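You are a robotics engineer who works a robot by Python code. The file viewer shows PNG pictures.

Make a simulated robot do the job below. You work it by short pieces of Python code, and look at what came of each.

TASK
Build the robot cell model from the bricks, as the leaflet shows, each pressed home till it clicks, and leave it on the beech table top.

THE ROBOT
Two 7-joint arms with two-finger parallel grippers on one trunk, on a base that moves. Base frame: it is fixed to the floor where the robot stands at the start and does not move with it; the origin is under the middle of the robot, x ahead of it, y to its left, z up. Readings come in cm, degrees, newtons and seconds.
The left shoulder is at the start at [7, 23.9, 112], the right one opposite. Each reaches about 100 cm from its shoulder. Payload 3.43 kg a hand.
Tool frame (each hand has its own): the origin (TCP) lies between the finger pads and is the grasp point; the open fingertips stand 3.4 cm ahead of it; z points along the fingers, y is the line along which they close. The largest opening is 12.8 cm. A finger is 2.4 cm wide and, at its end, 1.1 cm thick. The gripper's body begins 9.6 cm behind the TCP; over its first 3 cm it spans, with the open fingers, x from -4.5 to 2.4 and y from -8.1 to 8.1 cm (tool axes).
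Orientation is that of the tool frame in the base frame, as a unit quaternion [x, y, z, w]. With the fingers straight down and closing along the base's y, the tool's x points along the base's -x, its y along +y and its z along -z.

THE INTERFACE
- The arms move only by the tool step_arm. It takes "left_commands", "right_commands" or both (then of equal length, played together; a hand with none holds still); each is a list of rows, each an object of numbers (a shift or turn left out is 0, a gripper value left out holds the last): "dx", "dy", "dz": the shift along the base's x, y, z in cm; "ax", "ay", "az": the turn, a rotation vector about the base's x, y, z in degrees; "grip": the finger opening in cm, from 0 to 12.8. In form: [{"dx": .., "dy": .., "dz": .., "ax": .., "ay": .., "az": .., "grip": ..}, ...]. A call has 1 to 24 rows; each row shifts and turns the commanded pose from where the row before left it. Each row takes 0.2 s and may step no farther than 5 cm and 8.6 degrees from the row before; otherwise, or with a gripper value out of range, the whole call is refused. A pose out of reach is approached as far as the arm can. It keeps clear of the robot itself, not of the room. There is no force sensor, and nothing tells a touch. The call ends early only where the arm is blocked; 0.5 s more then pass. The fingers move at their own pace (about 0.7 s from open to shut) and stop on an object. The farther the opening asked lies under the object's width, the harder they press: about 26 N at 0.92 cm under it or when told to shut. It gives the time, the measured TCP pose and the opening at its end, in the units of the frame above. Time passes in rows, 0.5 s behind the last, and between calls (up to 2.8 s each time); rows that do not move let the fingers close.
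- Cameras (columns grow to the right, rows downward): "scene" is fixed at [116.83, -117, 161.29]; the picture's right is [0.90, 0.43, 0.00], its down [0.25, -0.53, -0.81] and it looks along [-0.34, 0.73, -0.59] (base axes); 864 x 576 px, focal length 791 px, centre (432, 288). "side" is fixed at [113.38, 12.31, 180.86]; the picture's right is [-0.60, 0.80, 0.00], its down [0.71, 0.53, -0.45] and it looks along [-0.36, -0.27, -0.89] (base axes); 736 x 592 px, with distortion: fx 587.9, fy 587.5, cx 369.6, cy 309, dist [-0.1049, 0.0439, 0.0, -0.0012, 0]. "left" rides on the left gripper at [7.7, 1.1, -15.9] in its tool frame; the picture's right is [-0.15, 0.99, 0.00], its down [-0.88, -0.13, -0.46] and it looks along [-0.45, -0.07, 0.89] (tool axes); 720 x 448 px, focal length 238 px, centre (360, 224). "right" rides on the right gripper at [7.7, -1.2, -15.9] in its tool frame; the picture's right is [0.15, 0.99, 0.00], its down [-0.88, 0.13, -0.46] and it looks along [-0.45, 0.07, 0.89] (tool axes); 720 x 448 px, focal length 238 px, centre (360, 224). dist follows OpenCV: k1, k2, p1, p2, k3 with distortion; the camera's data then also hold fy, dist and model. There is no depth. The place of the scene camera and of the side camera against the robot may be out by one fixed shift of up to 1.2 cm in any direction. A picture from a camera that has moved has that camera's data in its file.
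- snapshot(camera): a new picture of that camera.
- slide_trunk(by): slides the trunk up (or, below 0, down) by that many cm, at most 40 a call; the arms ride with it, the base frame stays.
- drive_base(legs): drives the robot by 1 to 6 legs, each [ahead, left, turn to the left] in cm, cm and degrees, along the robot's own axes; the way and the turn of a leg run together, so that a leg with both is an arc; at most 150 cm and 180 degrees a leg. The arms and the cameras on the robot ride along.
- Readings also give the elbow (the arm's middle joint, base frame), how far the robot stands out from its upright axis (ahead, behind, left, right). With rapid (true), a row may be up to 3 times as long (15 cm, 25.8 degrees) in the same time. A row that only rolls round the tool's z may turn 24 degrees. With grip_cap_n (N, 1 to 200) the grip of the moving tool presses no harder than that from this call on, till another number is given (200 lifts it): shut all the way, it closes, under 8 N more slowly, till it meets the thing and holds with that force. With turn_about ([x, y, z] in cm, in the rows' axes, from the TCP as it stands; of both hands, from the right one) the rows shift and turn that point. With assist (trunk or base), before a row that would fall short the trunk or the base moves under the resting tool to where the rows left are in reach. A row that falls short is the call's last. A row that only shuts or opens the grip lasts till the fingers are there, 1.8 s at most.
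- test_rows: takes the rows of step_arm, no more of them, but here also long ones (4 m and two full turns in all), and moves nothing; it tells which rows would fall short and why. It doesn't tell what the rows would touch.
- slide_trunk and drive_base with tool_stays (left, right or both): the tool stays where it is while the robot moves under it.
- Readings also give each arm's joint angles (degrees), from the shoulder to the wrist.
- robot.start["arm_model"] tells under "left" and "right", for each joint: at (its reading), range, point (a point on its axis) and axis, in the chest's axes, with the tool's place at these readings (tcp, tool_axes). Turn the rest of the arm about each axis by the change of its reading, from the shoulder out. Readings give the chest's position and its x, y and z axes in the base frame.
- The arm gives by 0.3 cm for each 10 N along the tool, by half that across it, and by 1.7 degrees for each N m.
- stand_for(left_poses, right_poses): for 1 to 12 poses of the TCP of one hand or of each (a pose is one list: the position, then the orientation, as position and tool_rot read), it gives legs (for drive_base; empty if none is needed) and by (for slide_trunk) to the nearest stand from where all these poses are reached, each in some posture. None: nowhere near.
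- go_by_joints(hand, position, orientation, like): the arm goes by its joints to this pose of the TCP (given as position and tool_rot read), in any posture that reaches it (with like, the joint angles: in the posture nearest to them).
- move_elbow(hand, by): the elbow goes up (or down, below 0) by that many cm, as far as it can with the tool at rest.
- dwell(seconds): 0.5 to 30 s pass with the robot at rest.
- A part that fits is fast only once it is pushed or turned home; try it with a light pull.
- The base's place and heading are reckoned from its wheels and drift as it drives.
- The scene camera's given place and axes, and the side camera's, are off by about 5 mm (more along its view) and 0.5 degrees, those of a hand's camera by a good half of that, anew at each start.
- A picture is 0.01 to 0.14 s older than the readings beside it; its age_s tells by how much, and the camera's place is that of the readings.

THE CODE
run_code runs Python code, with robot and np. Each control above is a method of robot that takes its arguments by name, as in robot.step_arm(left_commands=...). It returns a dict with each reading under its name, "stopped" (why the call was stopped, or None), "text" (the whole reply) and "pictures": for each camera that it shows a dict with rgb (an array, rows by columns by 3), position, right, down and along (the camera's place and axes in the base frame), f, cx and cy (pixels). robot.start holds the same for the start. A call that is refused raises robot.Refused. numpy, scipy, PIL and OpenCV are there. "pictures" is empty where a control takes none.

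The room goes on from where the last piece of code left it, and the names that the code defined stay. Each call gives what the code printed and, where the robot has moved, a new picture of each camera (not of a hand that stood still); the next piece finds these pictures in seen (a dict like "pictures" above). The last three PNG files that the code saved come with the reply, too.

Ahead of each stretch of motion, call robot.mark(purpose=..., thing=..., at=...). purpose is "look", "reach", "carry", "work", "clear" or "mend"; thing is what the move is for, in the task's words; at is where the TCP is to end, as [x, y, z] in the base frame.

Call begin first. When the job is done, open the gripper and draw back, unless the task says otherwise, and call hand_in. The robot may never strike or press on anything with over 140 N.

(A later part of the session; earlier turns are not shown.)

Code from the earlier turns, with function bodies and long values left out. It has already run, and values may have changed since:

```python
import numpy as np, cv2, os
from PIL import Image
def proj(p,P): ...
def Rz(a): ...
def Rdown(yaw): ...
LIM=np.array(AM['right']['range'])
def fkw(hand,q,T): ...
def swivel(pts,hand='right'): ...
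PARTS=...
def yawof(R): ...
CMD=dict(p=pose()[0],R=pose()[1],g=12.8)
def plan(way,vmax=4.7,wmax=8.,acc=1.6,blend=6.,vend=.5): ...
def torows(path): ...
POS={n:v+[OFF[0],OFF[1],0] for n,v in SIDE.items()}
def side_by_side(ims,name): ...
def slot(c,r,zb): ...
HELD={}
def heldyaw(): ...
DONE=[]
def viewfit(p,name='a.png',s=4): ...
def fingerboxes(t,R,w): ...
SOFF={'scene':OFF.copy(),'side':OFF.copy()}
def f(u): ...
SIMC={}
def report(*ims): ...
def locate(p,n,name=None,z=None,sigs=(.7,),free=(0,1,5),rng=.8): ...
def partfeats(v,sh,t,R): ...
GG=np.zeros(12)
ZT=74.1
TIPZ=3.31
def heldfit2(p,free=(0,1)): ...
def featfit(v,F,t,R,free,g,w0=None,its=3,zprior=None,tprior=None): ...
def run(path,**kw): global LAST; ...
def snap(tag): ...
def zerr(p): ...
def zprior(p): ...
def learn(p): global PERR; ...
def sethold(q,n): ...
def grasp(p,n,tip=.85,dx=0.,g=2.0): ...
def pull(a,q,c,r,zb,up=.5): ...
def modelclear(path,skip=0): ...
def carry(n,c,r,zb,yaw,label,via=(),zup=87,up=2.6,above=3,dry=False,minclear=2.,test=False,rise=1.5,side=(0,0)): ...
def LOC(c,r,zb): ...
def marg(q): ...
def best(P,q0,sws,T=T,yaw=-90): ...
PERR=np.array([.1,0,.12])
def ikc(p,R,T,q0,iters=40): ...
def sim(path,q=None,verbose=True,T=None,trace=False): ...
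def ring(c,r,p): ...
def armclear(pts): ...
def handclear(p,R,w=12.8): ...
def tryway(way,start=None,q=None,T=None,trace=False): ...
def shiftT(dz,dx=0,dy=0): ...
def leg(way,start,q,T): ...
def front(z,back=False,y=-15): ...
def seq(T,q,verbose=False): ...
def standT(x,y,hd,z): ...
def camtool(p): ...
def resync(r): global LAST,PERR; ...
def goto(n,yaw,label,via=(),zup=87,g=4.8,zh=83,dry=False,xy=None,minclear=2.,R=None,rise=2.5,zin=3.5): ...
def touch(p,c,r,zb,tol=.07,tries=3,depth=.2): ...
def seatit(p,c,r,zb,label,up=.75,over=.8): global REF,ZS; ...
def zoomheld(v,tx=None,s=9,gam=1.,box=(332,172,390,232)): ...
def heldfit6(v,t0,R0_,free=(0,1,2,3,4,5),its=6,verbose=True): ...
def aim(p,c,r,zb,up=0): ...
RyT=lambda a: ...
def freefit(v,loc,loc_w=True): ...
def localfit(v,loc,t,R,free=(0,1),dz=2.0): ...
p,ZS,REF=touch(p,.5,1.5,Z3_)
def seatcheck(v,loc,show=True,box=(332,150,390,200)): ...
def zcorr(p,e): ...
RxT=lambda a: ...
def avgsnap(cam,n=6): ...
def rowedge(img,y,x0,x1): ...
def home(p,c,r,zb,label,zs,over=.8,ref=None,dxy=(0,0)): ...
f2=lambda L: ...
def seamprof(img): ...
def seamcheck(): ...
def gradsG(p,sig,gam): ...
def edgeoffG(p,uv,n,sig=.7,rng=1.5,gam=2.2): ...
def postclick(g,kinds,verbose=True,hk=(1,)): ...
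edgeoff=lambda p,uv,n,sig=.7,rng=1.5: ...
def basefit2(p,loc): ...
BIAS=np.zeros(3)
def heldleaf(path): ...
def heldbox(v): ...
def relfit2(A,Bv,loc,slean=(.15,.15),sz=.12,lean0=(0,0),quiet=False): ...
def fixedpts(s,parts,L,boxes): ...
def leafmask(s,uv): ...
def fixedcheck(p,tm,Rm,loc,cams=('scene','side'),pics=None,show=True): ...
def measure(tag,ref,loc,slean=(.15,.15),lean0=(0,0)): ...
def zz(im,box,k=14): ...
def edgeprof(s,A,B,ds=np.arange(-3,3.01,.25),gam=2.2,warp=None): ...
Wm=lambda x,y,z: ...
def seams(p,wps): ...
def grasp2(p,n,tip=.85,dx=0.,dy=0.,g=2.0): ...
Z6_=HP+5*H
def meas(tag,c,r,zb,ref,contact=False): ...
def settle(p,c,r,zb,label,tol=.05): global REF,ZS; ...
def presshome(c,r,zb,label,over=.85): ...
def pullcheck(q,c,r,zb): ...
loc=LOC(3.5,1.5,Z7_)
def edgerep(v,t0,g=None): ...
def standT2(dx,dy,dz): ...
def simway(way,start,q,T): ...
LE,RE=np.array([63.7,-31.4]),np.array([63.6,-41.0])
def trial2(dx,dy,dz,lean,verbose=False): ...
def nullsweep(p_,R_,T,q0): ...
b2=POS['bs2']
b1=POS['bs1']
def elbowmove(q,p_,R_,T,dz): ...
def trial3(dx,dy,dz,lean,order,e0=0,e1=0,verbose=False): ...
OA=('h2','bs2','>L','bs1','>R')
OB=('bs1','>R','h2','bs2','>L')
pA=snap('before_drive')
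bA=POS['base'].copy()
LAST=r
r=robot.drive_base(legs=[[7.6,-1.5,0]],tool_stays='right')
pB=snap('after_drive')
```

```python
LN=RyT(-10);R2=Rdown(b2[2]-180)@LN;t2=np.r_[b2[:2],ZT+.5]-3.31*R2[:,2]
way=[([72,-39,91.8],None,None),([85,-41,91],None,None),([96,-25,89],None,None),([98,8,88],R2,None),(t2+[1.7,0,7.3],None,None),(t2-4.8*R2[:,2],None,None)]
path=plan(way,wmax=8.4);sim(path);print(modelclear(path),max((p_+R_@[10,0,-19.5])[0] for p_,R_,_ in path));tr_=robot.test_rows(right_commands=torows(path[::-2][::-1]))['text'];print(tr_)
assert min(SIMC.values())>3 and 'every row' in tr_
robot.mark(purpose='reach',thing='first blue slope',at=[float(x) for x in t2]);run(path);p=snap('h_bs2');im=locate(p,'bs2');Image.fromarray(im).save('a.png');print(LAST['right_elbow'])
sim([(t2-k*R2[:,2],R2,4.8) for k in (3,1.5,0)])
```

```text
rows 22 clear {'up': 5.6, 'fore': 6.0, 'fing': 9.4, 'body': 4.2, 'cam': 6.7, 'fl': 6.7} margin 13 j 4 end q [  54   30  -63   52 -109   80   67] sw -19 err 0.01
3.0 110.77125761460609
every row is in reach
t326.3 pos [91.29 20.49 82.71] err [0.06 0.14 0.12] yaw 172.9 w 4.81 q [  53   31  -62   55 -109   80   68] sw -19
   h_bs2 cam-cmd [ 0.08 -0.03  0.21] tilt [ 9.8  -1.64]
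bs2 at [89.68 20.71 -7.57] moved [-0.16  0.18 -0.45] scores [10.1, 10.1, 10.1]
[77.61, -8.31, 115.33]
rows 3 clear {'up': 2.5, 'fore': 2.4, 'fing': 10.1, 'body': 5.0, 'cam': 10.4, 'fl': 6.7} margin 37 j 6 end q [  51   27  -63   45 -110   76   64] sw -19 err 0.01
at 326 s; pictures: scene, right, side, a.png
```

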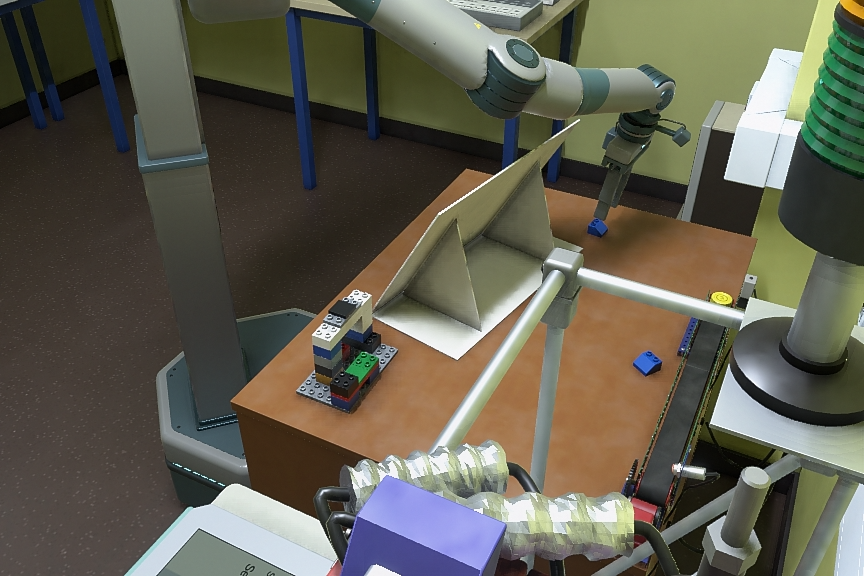

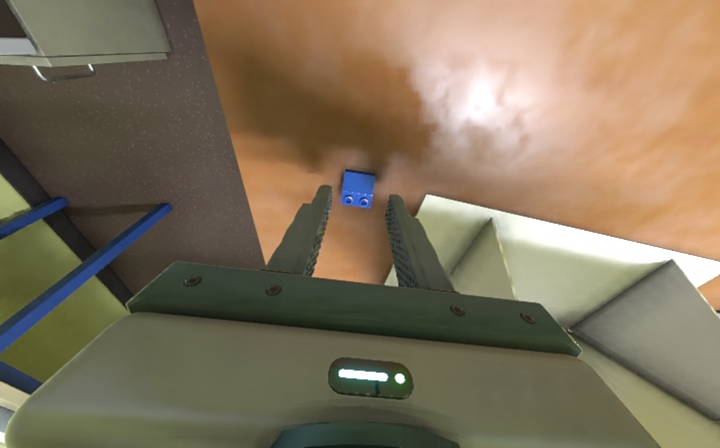

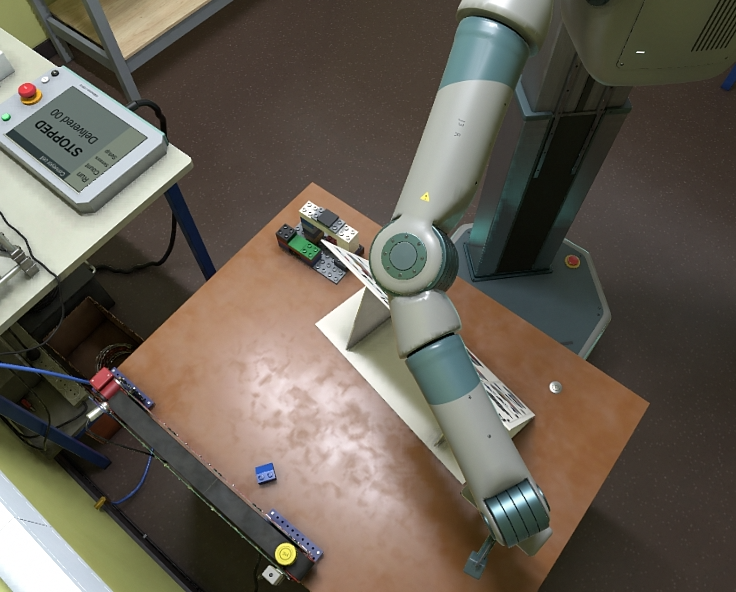

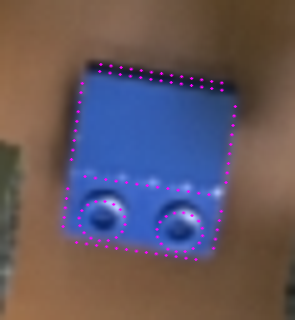

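```python
def grasp3(p,n,L,tip=.5,dx=0.,g=2.0):
    v=POS[n];da=(v[2]-yawof(p['R'])+45)%90-45;Rc=Rdown(yawof(p['cmd'][1])+da)@L
    t=np.r_[v[:2],ZT+tip]+Rz(v[2])@[dx,0,0]-TIPZ*Rc[:,2];a=p['cmd'][0]+t-p['t'];a[2]=t[2]-zerr(p);learn(p)
    path=plan([(a-2.5*Rc[:,2],Rc,None),(a,None,None)],vmax=2.2);sim(path,verbose=False);assert min(SIMC.values())>1.8,SIMC
    run(path+[(a,Rc,CMD['g']),(a,Rc,g)]);q=snap('held_'+n)
    zt=zprior(q)-.19;im=locate(q,n,z=zt,rng=.7);t=np.r_[POS[n][:2],zt];R=Rz(POS[n][2]);t,R,s=featfit(q,partfeats(q,PARTS[n][0],t,R),t,R,(0,1,5),GG,its=5)
    ya=np.degrees(np.arctan2(R[1,0],R[0,0]));e=(ya-yawof(q['R'])+45)%90-45;ya-=.6*e
    HELD.clear();HELD.update(n=n,t=q['R'].T@(t-q['t']),R=q['R'].T@Rz(ya),L=L);y_=HELD['t'][1];HELD['t'][1]*=.3
    print('held',HELD['t'],'y seen',round(y_,2),'yaw in hand',round(heldyaw(),2),'seen',round(e,2),'rms',round(s,2));return q,im
q,im=grasp3(p,'bs2',LN,tip=.5,dx=-.15);heldfit6(q,HELD['t'],HELD['R'],free=(0,1,2));side_by_side([im,zoomheld(q,gam=.7)],'a.png');print(LAST['right_elbow'])
```

```text
t329.0 pos [89.96 20.64 77.78] err [-0.06 -0.04  0.12] yaw 172.9 w 3.08 q [  51   28  -63   48 -110   75   65] sw -19
   held_bs2 cam-cmd [ 0.08 -0.21  0.17] tilt [ 9.82 -1.6 ]
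bs2 at [89.49 20.55 -7.87] moved [-0.18 -0.15 -0.3 ] scores [9.9, 9.9, 8.6]
held [0.05 0.01 3.99] y seen 0.04 yaw in hand 179.62 seen -1.02 rms 0.44
held_bs2 [-0.12  0.06  4.38] rot(tool) [ 0. -0.  0.] 0.374
[75.93, -6.31, 113.35]
at 329 s; pictures: scene, right, side, a.png
```

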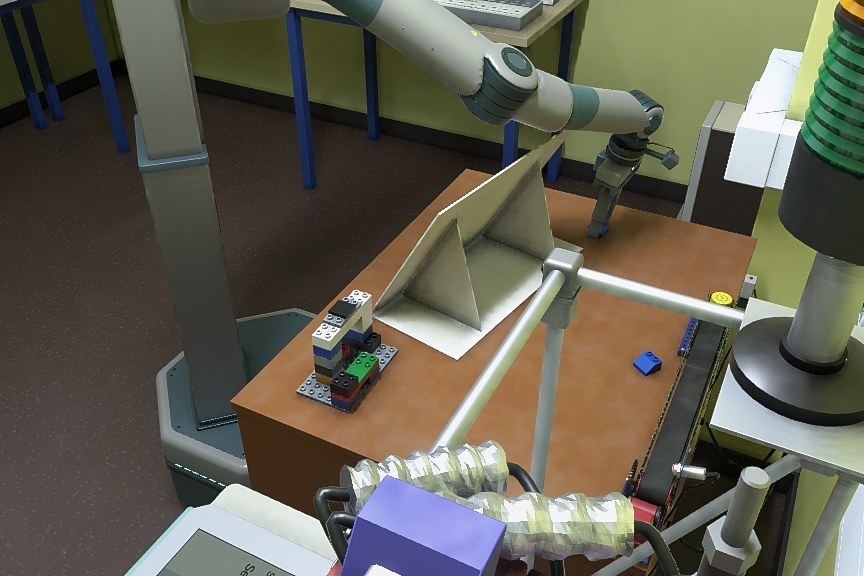

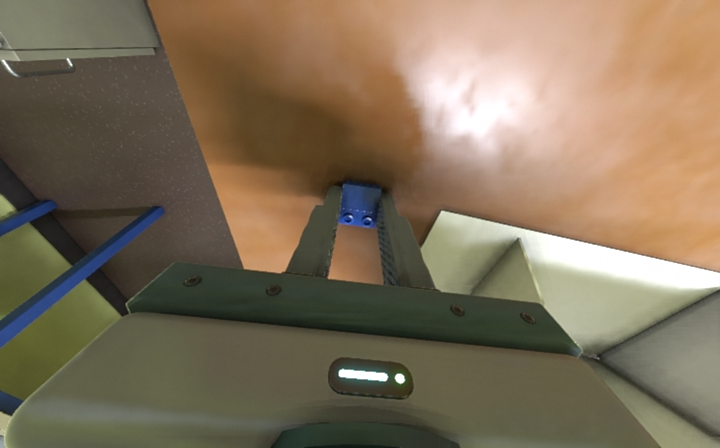

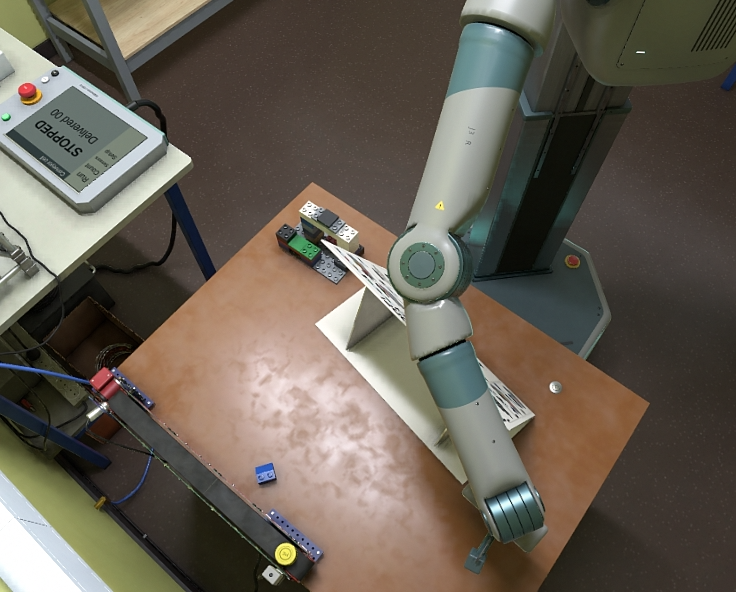

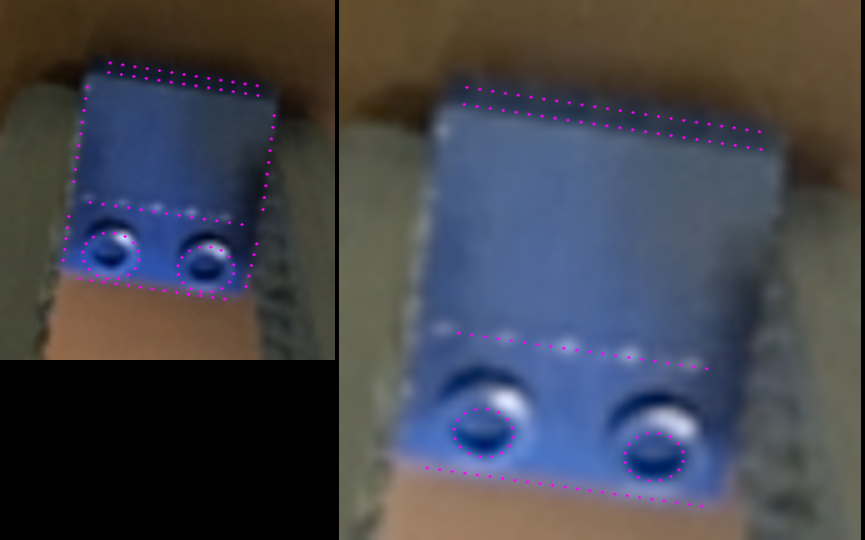

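```python
def carry2(n,c,r,zb,yaw,label,way0,up=2.3,above=1.6,dry=False,minclear=2.):
    L=HELD.get('L',np.eye(3));Rd=Rdown(POS['base'][2]-90+yaw-((heldyaw()+45)%90-45))@L;t=slot(c,r,zb)-Rd@HELD['t'];hov=t+[0,0,up]-PERR
    way=[(w[0],Rd if isinstance(w[1],str) else w[1],None) for w in way0]+[(hov+[0,0,above],Rd,None),(hov,None,None)]
    path=plan(way,wmax=8.4);sim(path);cl=modelclear(path);hl=heldleaf(path);tr=robot.test_rows(right_commands=torows(path[::-2][::-1]))['text'];print('clear of model',cl,'part-leaflet',round(hl,1),tr,(Rd@HELD['R'])[:,0],(Rd@HELD['R'])[:,2])
    if dry: return path
    assert min(SIMC.values())>minclear and cl>.9 and hl>2 and 'every row' in tr,SIMC
    robot.mark(purpose='carry',thing=label,at=[float(x) for x in t])
    run(path);p=snap('hov_'+n);learn(p);heldfit2(p);aim(p,c,r,zb);viewfit(p,s=5);return p
HELD['L']=RyT(-11.2)@RxT(.6);c0=CMD['p'].copy()
wayL=[(c0+[.2,0,2],CMD['R']),(c0+[1.5,0,6.5],None),([97,10,87.5],None),([96.5,-25,89],Rdown(-140)@LN),([85,-42,91.5],None),([70,-41,92.3],'end'),([63,-37.5,92.3],None)]
path=carry2('bs2',.5,1.5,Z6_,-90,'first blue slope',wayL,dry=True);sim(path,trace=True)
```

```text
rows 25 clear {'up': 3.2, 'fore': 3.1, 'fing': 4.5, 'body': 3.6, 'cam': 5.0, 'fl': 6.5} margin 4 j 4 end q [  25   98  -94  139 -144   56   18] sw 60 err 0.01
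clear of model 1.3 part-leaflet 4.9 every row is in reach [ 0.01  1.   -0.02] [0.   0.02 1.  ]
     [90.21 20.68 79.2 ] 173 [  52   28  -63   49 -110   77   66] [ 76.38  -6.16 113.88] 0.0 3.1
     [90.96 20.66 82.17] 175 [  53   30  -63   52 -109   80   65] [ 77.38  -6.86 115.18] 0.0 4.5
     [92.87 17.95 84.85] 179 [  55   34  -63   55 -108   83   61] [ 78.69  -9.27 116.61] 0.0 6.0
     [94.88 14.05 86.21] -177 [  55   38  -63   57 -107   84   54] [ 79.59 -12.2  117.64] 0.0 7.8
     [96.32  9.8  87.16] -172 [  54   43  -63   60 -105   85   49] [ 80.16 -15.53 118.51] 0.0 8.4
     [96.9   5.28 87.68] -168 [  52   48  -62   64 -104   85   43] [ 80.32 -19.37 119.28] 0.0 8.5
     [96.87  0.7  87.9 ] -164 [  50   53  -62   69 -103   84   39] [ 80.09 -23.34 120.12] 0.0 9.0
     [96.8  -3.89 88.1 ] -160 [  47   58  -62   72 -102   83   33] [ 79.61 -27.04 121.21] 0.0 9.5
     [96.74 -8.48 88.29] -155 [  45   63  -62   75 -100   81   28] [ 78.95 -30.44 122.53] 0.0 10.1
     [ 96.67 -13.07  88.49] -151 [ 42  68 -62  77 -99  79  21] [ 78.14 -33.51 124.04] 0.0 10.7
     [ 96.6  -17.66  88.69] -147 [ 39  72 -62  78 -97  76  14] [ 77.23 -36.24 125.71] 0.0 11.4
     [ 96.29 -22.23  88.92] -142 [ 36  77 -63  79 -95  73   7] [ 76.23 -38.75 127.62] 0.0 11.9
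     [ 94.99 -26.61  89.3 ] -137 [ 33  82 -64  82 -93  69   1] [ 75.01 -41.27 130.12] 0.0 11.3
     [ 92.73 -30.57  89.82] -130 [ 29  87 -66  87 -92  63  -6] [ 73.67 -43.52 133.24] 0.0 9.8
     [ 90.18 -34.35  90.37] -124 [ 26  93 -69  92 -91  57 -12] [ 72.36 -45.19 136.56] 0.0 9.0
     [ 87.57 -38.08  90.93] -117 [ 23  98 -73  96 -91  50 -18] [ 71.14 -46.29 139.78] 0.0 8.5
     [ 83.97 -40.82  91.44] -110 [ 21 102 -77 102 -93  43 -21] [ 69.98 -46.95 142.82] 0.0 7.8
     [ 79.5  -41.62  91.79] -103 [  18  106  -81  109 -102   37  -18] [ 69.12 -47.2  145.16] 0.0 6.2
     [ 74.92 -41.32  92.04] -97 [  18  108  -86  118 -116   35  -10] [ 68.5  -47.35 146.53] 0.0 5.0
     [ 70.39 -40.61  92.23] -90 [  19  109  -91  125 -131   35   -2] [ 67.89 -47.73 146.98] 0.0 6.4
     [ 66.1  -39.03  92.3 ] -90 [  22  108  -97  132 -142   40    8] [ 67.52 -48.23 146.31] 0.0 7.9
     [ 63.49 -35.87  92.23] -90 [  23  105  -98  137 -147   47   15] [ 68.14 -48.24 144.31] 0.0 6.5
     [ 63.54 -32.74  92.05] -90 [  25  102  -95  139 -144   52   16] [ 69.1  -47.85 142.17] 0.0 4.8
     [ 63.76 -30.8   91.38] -90 [  25   99  -94  140 -143   56   17] [ 69.92 -47.38 140.24] 0.0 4.0
     [ 63.78 -30.59  90.41] -90 [  25   98  -94  139 -144   56   18] [ 70.31 -47.12 139.23] 0.0 3.6
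rows 25 clear {'up': 3.2, 'fore': 3.1, 'fing': 4.5, 'body': 3.6, 'cam': 5.0, 'fl': 6.5} margin 4 j 4 end q [  25   98  -94  139 -144   56   18] sw 60 err 0.01
at 329 s; pictures: scene, side
```

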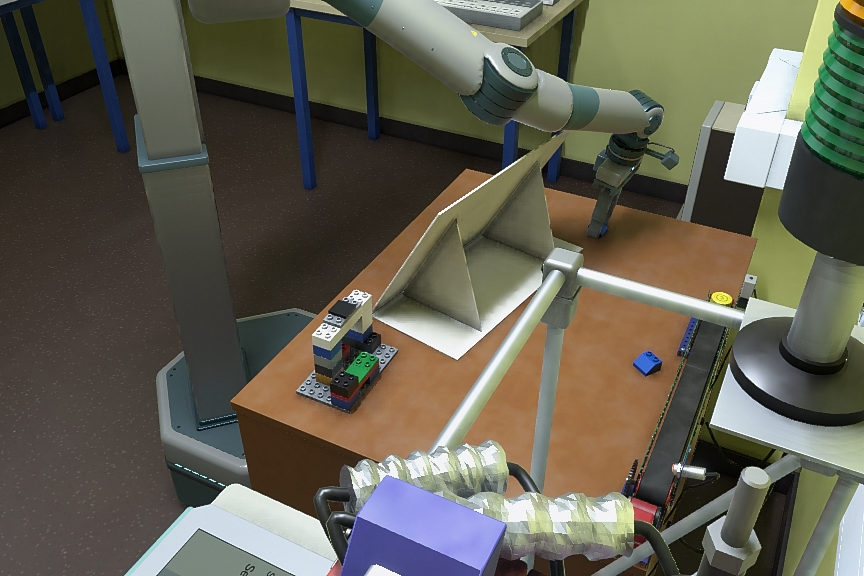

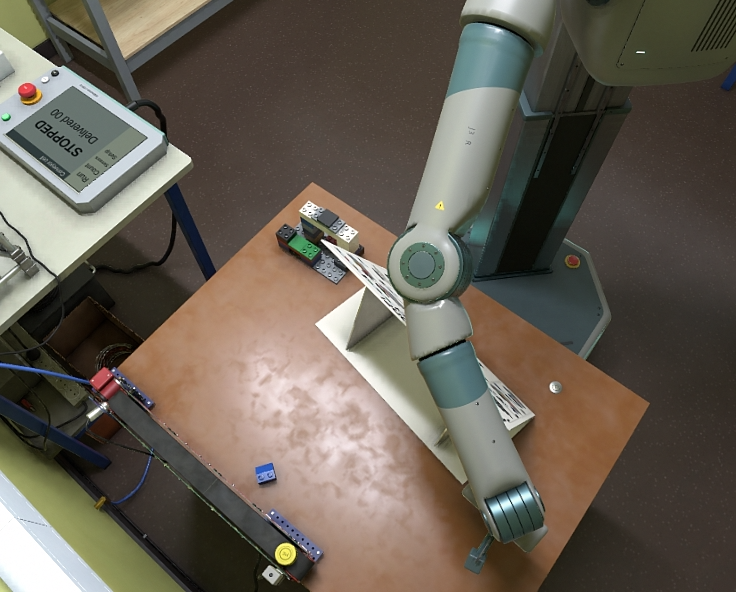

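```python
p=carry2('bs2',.5,1.5,Z6_,-90,'first blue slope',wayL);heldfit6(p,HELD['t'],HELD['R'],free=(0,1,2));report(zoomheld(p,gam=.7))
```

```text
rows 25 clear {'up': 3.2, 'fore': 3.1, 'fing': 4.5, 'body': 3.6, 'cam': 5.0, 'fl': 6.5} margin 4 j 4 end q [  25   98  -94  139 -144   56   18] sw 60 err 0.01
clear of model 1.3 part-leaflet 4.9 every row is in reach [ 0.01  1.   -0.02] [0.   0.02 1.  ]
t335.2 pos [ 63.72 -30.69  90.53] err [-0.06 -0.1   0.12] yaw -90.3 w 3.07 q [  25   98  -93  139 -144   56   18] sw 60
   hov_bs2 cam-cmd [-0.03 -0.08  0.19] tilt [ 1.11 10.78]
   in hand [0.09 0.02 3.98] moved [ 0.04  0.01 -0.01] 0.5
   model [ 65.41 -37.79  74.02] 89.6 lean [ 0.84 -0.58] rms 0.41 | part against seat [-0.32  0.11  2.33] yaw off -0.29
hov_bs2 [ 0.28 -0.01  3.56] rot(tool) [-0.  0. -0.] 0.337
at 335 s; pictures: scene, right, side, a.png
```

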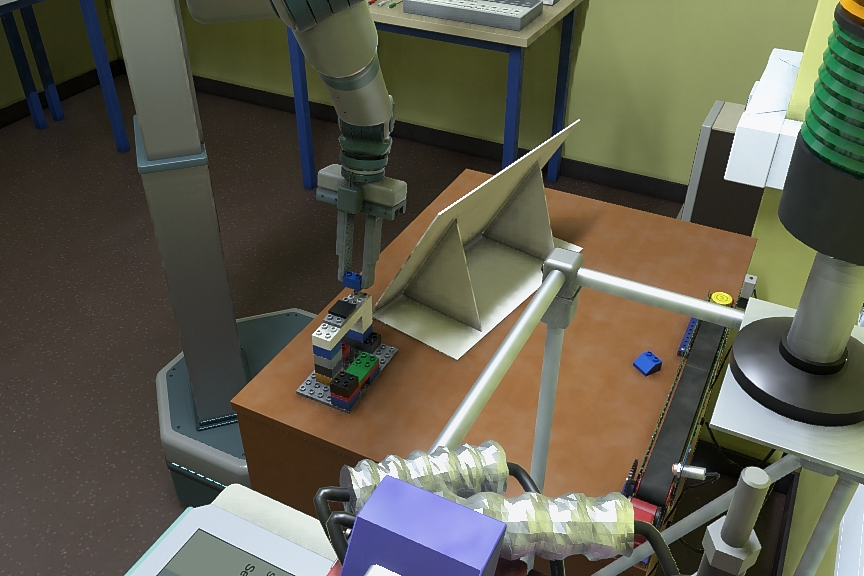

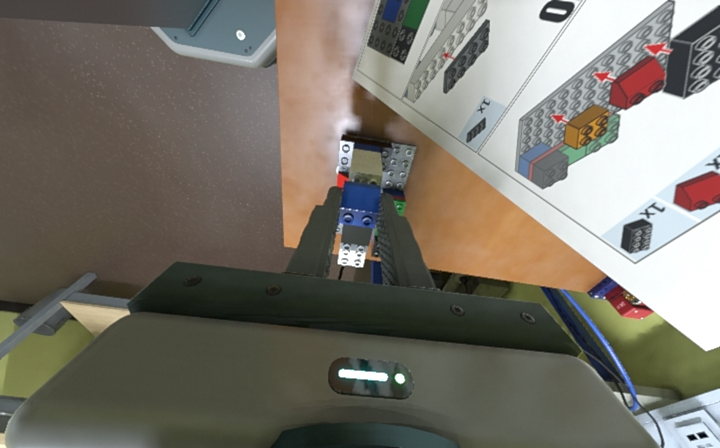

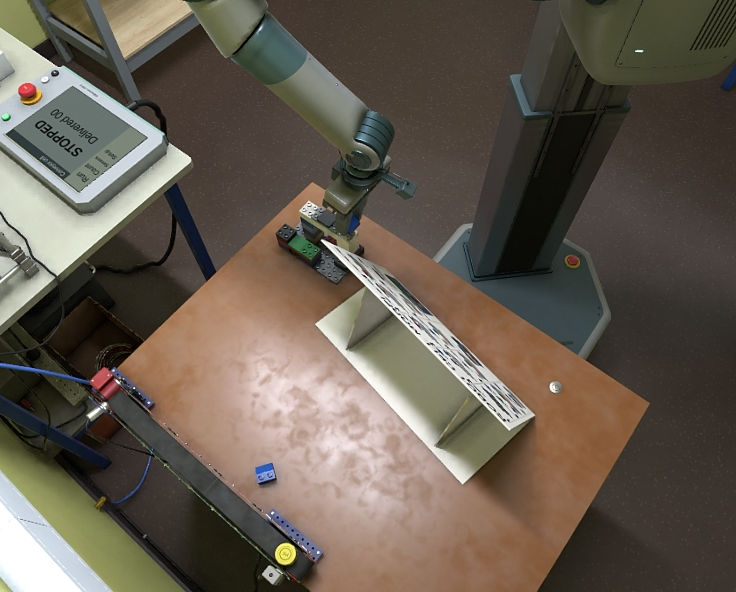

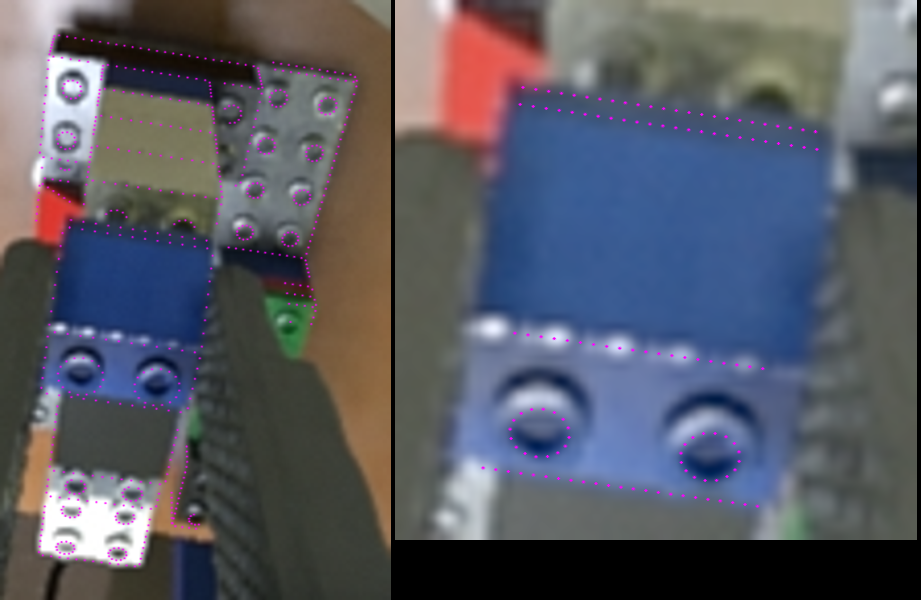

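```python
def settle(p,c,r,zb,label,tol=.05,up=.65,b0=None,b1_=None):
    global ZS,REF,BIAS
    if b0 is not None: BIAS=np.array(b0,float)
    REF=p;a,R=aim(p,c,r,zb,up);z0=CMD['p'][2];g=CMD['g']
    run([(np.r_[a[:2],z0+(a[2]-z0)*f],R,g) for f in(.4,.75,.95,1)]);p=meas('low',c,r,zb,REF)
    for k in range(2):
        if np.hypot(*p['dm'][:2])>(.1 if b0 is None else .06) or abs(p['dyaw'])>.6:
            R=Rz(-.7*p['dyaw'])@R;a=CMD['p']-np.r_[.8*p['dm'][:2],max(.02,p['gap']-up+.05)];run([(a,R,g)]*2);p=meas('low',c,r,zb,REF)
    ZS=CMD['p'][2]-p['gap'];xy=CMD['p'][:2]-.6*p['dm'][:2];z0=CMD['p'][2]
    if b1_ is not None: BIAS=np.array(b1_,float)
    run([(np.r_[xy,z],R,g) for z in np.linspace(z0-.05,ZS+.2,4)]);return meas('touch',c,r,zb,REF,contact=True)
HELD['t']=np.array([.095,.01,3.98]);p.pop('d');loc=LOC(.5,1.5,Z6_)
p=settle(p,.5,1.5,Z6_,'first blue slope',up=.9,b0=(0,.04,0),b1_=(0,0,0));viewfit(p,s=5);fixedcheck(p,*p['fit3'],loc)
```

```text
model [ 65.41 -37.79  74.02] 89.6 lean [ 0.84 -0.58] rms 0.41 | part against seat [-0.32  0.11  2.33] yaw off -0.29
t336.4 pos [ 64.03 -30.58  89.1 ] err [-0.07  0.13  0.12] yaw -90.3 w 3.07 q [  24   96  -94  137 -144   55   18] sw 61
   low cam-cmd [-0.08 -0.12  0.17] tilt [ 1.11 10.77]
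     fit [0.09 0.08 0.93] tracked [0.08 0.07 0.92] -> [0.08 0.04] gap 0.93 yaw -0.41 lean [ 0.81 -0.64] z 73.96
t337.1 pos [ 63.91 -30.82  88.96] err [-0.12 -0.08  0.05] yaw -89.7 w 3.07 q [  24   96  -94  137 -145   55   18] sw 61
   low cam-cmd [-0.06  0.03  0.25] tilt [ 1.12 10.71]
     fit [-0.02  0.1   0.85] tracked [-0.02  0.07  0.81] -> [-0.02  0.04] gap 0.83 yaw 0.1 lean [ 0.87 -0.8 ] z 74.03
t338.4 pos [ 64.03 -30.82  88.41] err [-0.01 -0.06  0.13] yaw -89.7 w 3.07 q [  24   96  -94  136 -145   54   18] sw 62
   touch cam-cmd [ 0.03 -0.08  0.28] tilt [ 1.02 10.72]
     fit [ 0.   -0.13  0.26] tracked [-0.01 -0.08  0.22] -> [-0.01 -0.06] gap 0.24 yaw 0.06 lean [ 0.82 -0.23] z 74.08
   fixed cameras: change [-0.03  0.28 -0.09  1.1 ] -> part against seat [-0.03  0.14  0.17] warps [array([ 0.12,  0.68, -0.07,  0.86]), array([-0.93,  0.61, -0.64,  0.1 ])]
at 338 s; pictures: scene, right, side, a.png, z1.png
```

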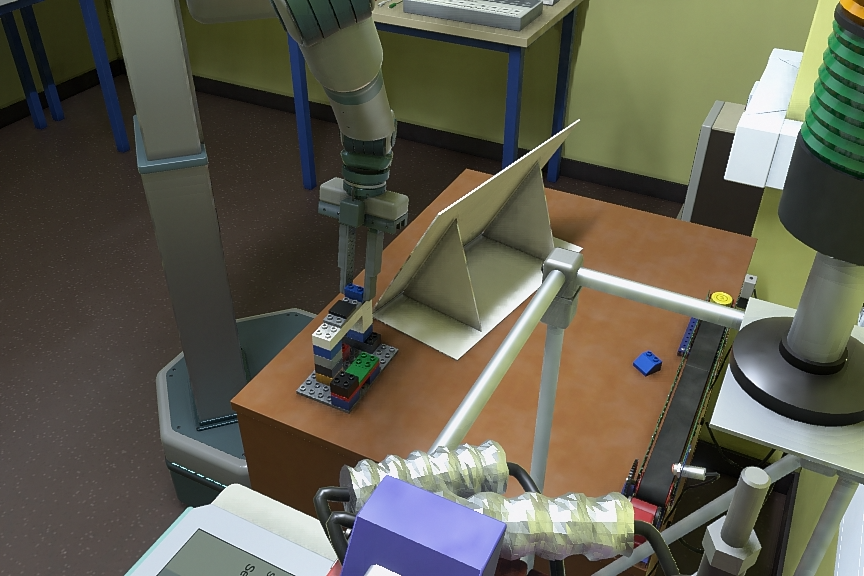

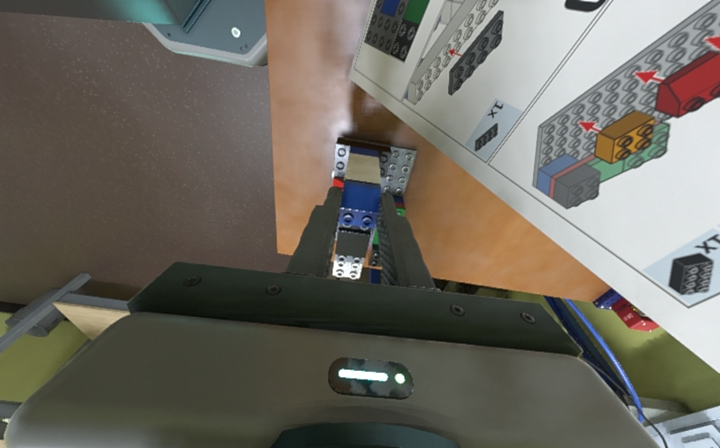

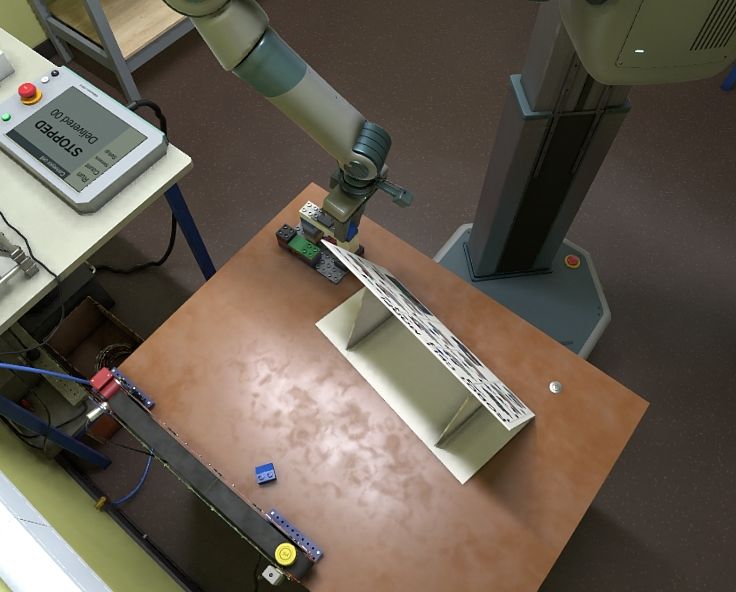

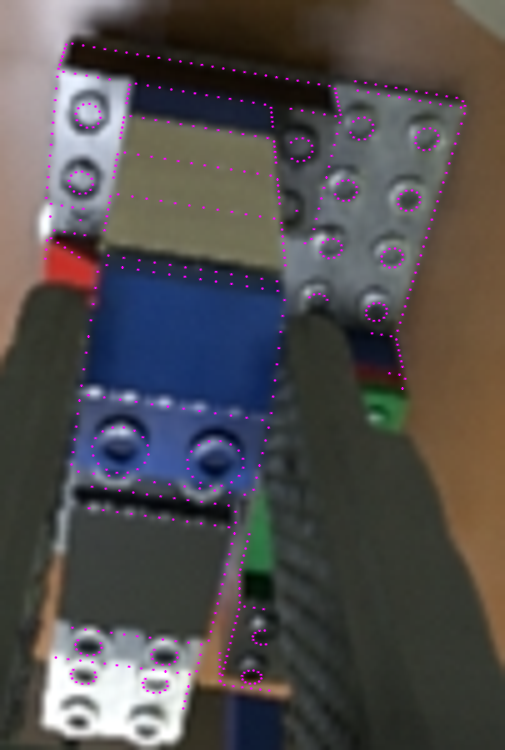

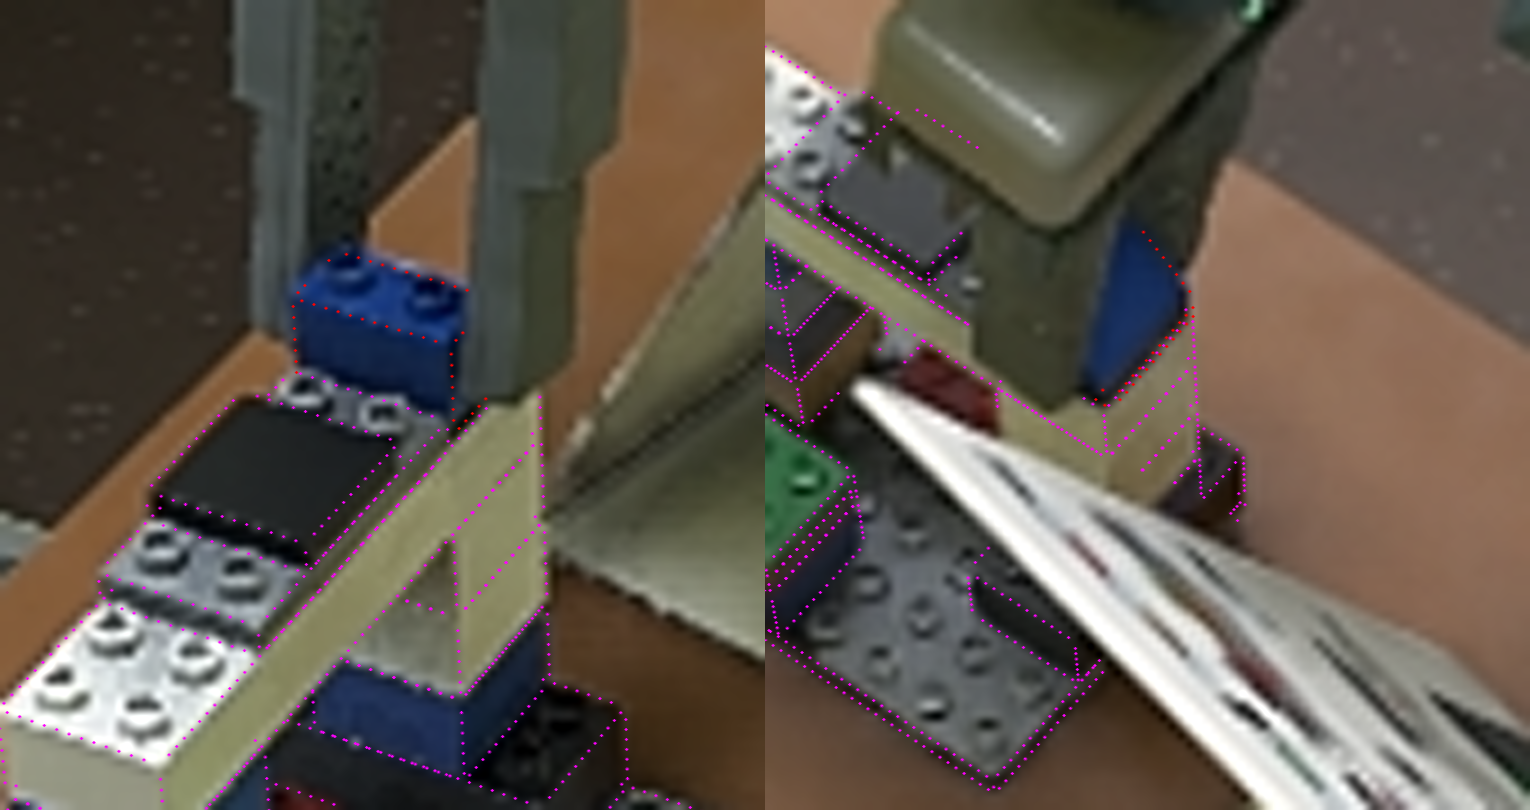

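```python
t,Rm=p['fit3']
def scenez(p,loc,yaw_l,cam='scene'):
    tm,Rm=p['fit3'];parts=[(n,sh,tm+Rm@t,Rm@Rz(a)) for n,sh,t,a in [('base',PARTS['base'][0],np.zeros(3),0)]+DONE];hb=heldbox(p);L=parts+[hb];boxes=fingerboxes(p['t'],p['R'],p['w']+.1)
    s=avgsnap(cam,6);s['position']=np.array(s['position'],float)+SOFF[cam]
    for k in('right','down','along'): s[k]=np.array(s[k],float)
    def fit2(W,T,a0,verbose=False):
        uv=proj(s,W);tt=proj(s,W+.02*T)-uv;tt/=np.linalg.norm(tt,axis=1)[:,None];n=np.stack([tt[:,1],-tt[:,0]],1)
        best=max((np.sqrt(edgeoff(s,uv+a0+[dx,dy],n,rng=.2)[1]).sum(),dx,dy) for dx in np.arange(-2.5,2.6,.5) for dy in np.arange(-2.5,2.6,.5));a=a0+best[1:]
        for it in range(6):
            d,g,ok=edgeoff(s,uv+a,n,rng=1.);w=(ok*np.minimum(g/12,1))**2/(1+(d/.4)**2);a=a+np.linalg.solve(n.T@(n*w[:,None])+1e-3*np.eye(2),n.T@(w*d))
        return a,uv+a
    W,T=fixedpts(s,parts,L,boxes);m=W[:,2]>ZT+7.5;a,um=fit2(W[m],T[m],np.zeros(2))
    Wh,Th=fixedpts(s,[hb],L,boxes);m=Wh[:,2]>hb[2][2]+.9;ah,uh=fit2(Wh[m],Th[m],a)
    c=hb[2];J=np.stack([(proj(s,c+np.eye(3)[k]*.1)-proj(s,c))[0]/.1 for k in range(3)],1);d0=c-(tm+Rm@loc);print('shift px',ah-a,'J',J.round(2).tolist(),'hand-camera d',d0)
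    for y in(-.04,0,.05,.1):
        xz=np.linalg.solve(J[:,[0,2]],ah-a-J[:,1]*(y-d0[1]));print('   if y',y,'-> x',round(d0[0]+xz[0],2),'gap',round(d0[2]+xz[1],2))
    x0,y0=np.floor(uh.mean(0)-[28,18]).astype(int);k=12;im=cv2.resize(s['rgb'][y0:y0+50,x0:x0+52].astype(np.uint8),None,fx=k,fy=k,interpolation=cv2.INTER_CUBIC)
    for P,col in((um[::2],(255,0,255)),(uh[::2],(255,0,0))):
        for x,y in P: cv2.circle(im,(int(((x-x0+.5)*k-.5)*16),int(((y-y0+.5)*k-.5)*16)),16,col,-1,cv2.LINE_AA,4)
    return im
im=scenez(p,loc,0);hr=avgsnap('right',4)
b=cv2.resize((255*(hr['rgb'][168:218,334:386]/255)**.55).astype(np.uint8),None,fx=12,fy=12,interpolation=cv2.INTER_CUBIC)
for P,col in((np.array([t+Rm@[7.98,y,Z6_] for y in np.linspace(.1,3.1,8)]),(255,0,255)),(np.array([p['t']+p['R']@(HELD['t']+HELD['R']@[1.58,y,0]) for y in np.linspace(-1.5,1.5,8)]),(255,0,0))):
    for x,y in proj(p,P): cv2.circle(b,(int(((x-334+.5)*12-.5)*16),int(((y-168+.5)*12-.5)*16)),24,col,-1,cv2.LINE_AA,4)
Image.fromarray(np.hstack([im,b])).save('z1.png')
```

```text
shift px [ 1.06 -0.41] J [[5.46, 3.1, -0.35], [1.6, -3.39, -5.01]] hand-camera d [ 0.   -0.13  0.26]
   if y -0.04 -> x 0.15 gap 0.33
   if y 0 -> x 0.12 gap 0.29
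   if y 0.05 -> x 0.09 gap 0.25
   if y 0.1 -> x 0.06 gap 0.2
at 338 s; pictures: z1.png
```

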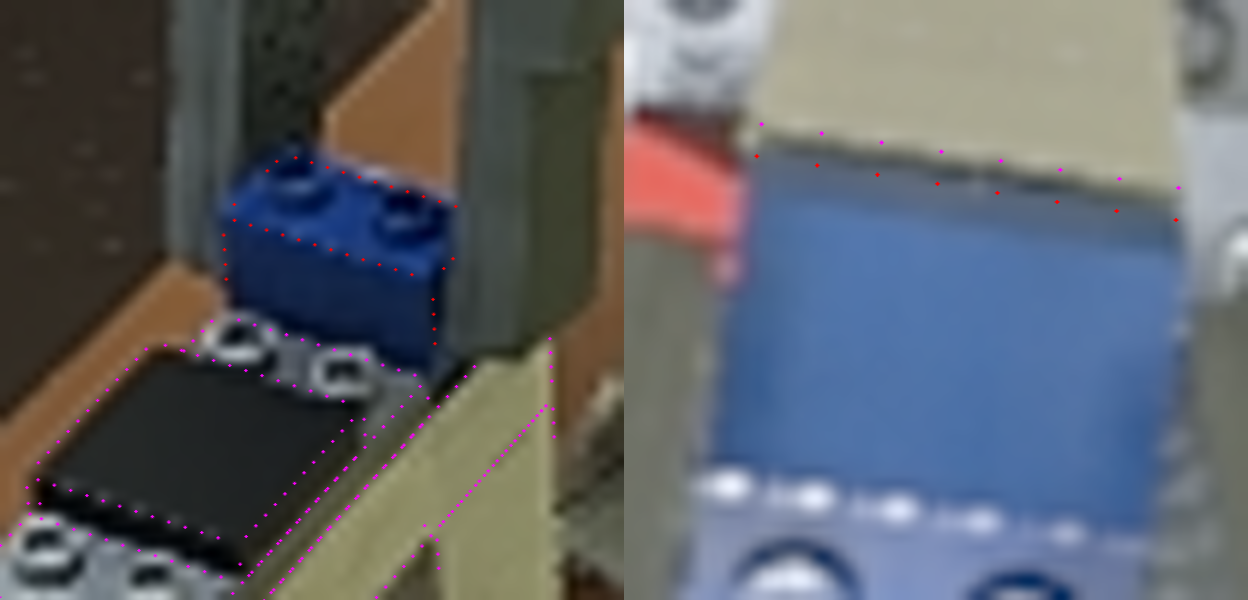

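```python
import inspect
q=presshome(.5,1.5,Z6_,'first blue slope',over=.8)
print(q['gap'],q['slip'])
```

```text
t339.2 pos [ 63.83 -30.71  88.09] err [-0.21  0.05  0.81] yaw -89.7 w 3.07 q [  24   95  -94  136 -145   54   18] sw 62
   press cam-cmd [-0.11  0.1   0.76] tilt [ 1.05 10.7 ]
     fit [ 0.   -0.19 -0.13] tracked [ 0.   -0.09 -0.11] -> [ 0.   -0.14] gap -0.12 yaw -0.01 lean [0.36 0.89] z 74.09
   in hand [0.14 0.09 3.97] moved [ 0.04  0.08 -0.01] 0.38
-0.12115953705516347 0.07806948432273812
at 339 s; pictures: scene, right, side, a.png
```

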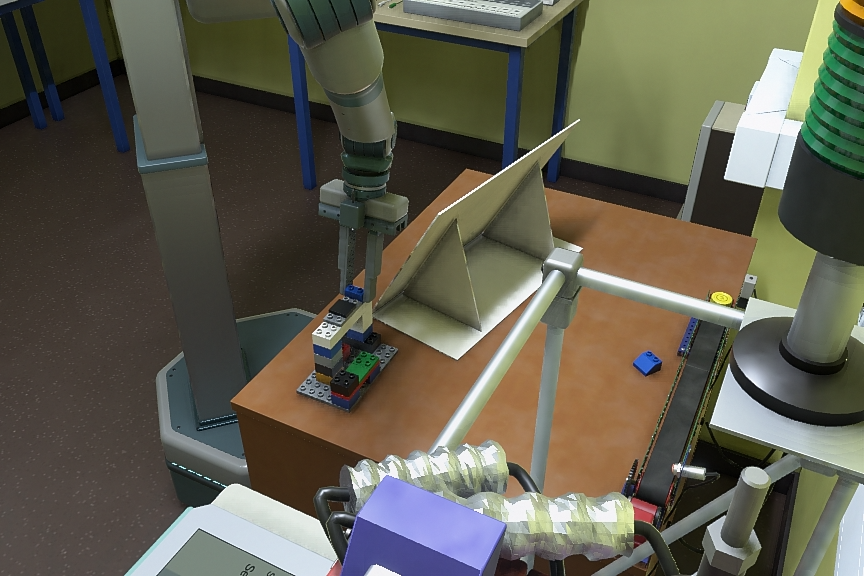

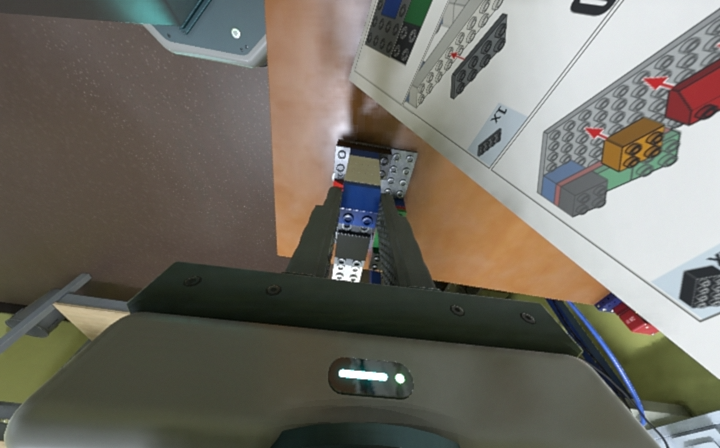

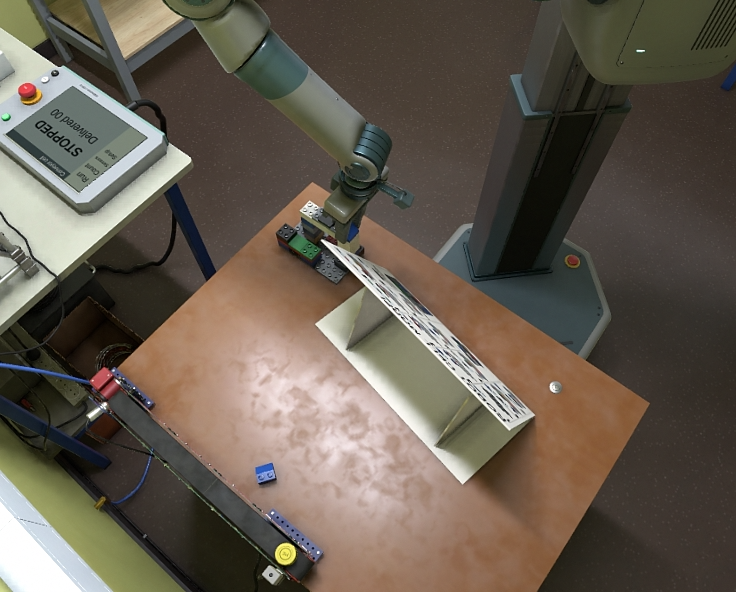

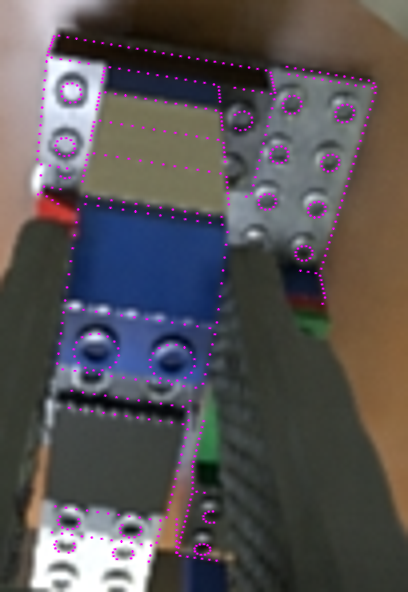

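```python
seat,ok=pullcheck(q,.5,1.5,Z6_)
print(seat,ok)
```

```text
t340.2 pos [ 64.01 -30.77  88.55] err [-0.03 -0.01  0.05] yaw -89.5 w 3.07 q [  24   96  -94  136 -145   54   18] sw 61
   pull cam-cmd [ 0.09 -0.02  0.29] tilt [ 1.08 10.6 ]
     hand rose 0.61 model rose -0.09 gap 0.74 NOT SURE
[ 64.04 -30.76  87.94] False
at 340 s; pictures: scene, right, side, a.png
```

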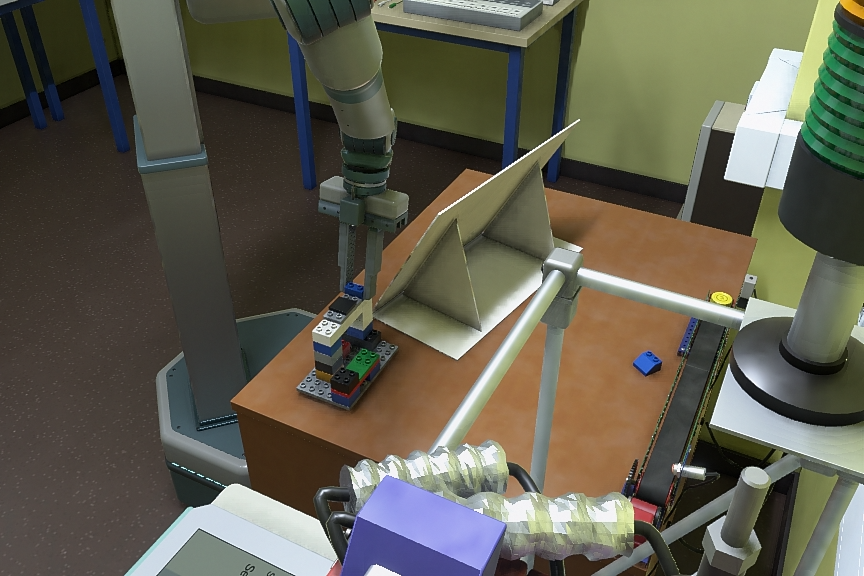

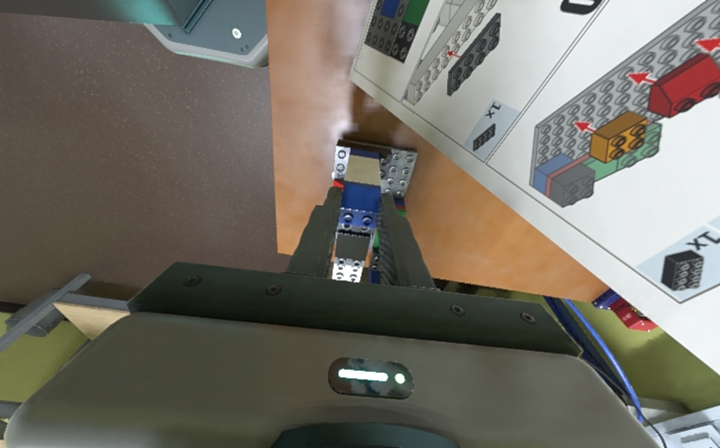

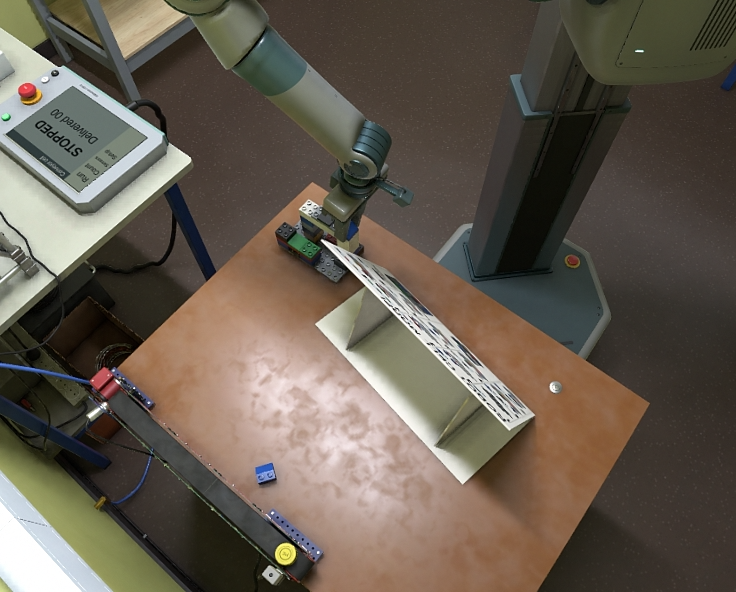

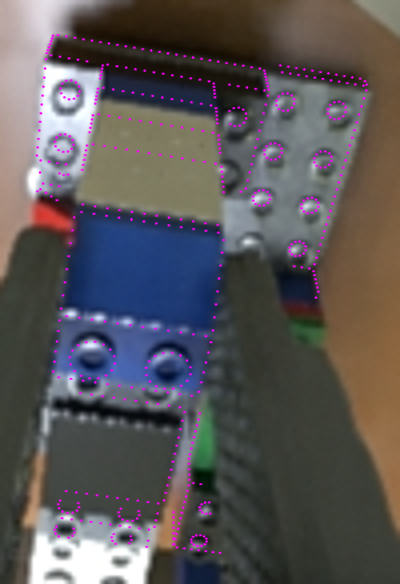

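```python
from PIL import Image
q2=snap('pull2')
print(q.keys())
def cr(p_,box=(320,125,430,290),s=5):
    return np.array(Image.fromarray(p_['rgb']).crop(box).resize(((box[2]-box[0])*s,(box[3]-box[1])*s),Image.BICUBIC))
Image.fromarray(np.hstack([cr(p),cr(q),cr(q2)])).save('a.png')
a=q['rgb'].astype(float);b=q2['rgb'].astype(float)
d=np.clip(128+2*(a-b),0,255).astype(np.uint8)
Image.fromarray(cr({'rgb':d})).save('b.png')
```

```text
pull2 cam-cmd [ 0.08 -0.2   0.12] tilt [ 1.2  10.49]
dict_keys(['position', 'right', 'down', 'along', 'f', 'cx', 'cy', 'age_s', 'rgb', 'tp', 'tR', 'tag', 'w', 'cmd', 'raw', 't', 'R', 'mask', 'loc', ('g', 0.8), 'basepts', 'score', ('sG', 0.7, 2.2), 'z1', 'fit3', 'dm', 'gap', 'dyaw', 'slip'])
at 340 s; pictures: a.png, b.png
```

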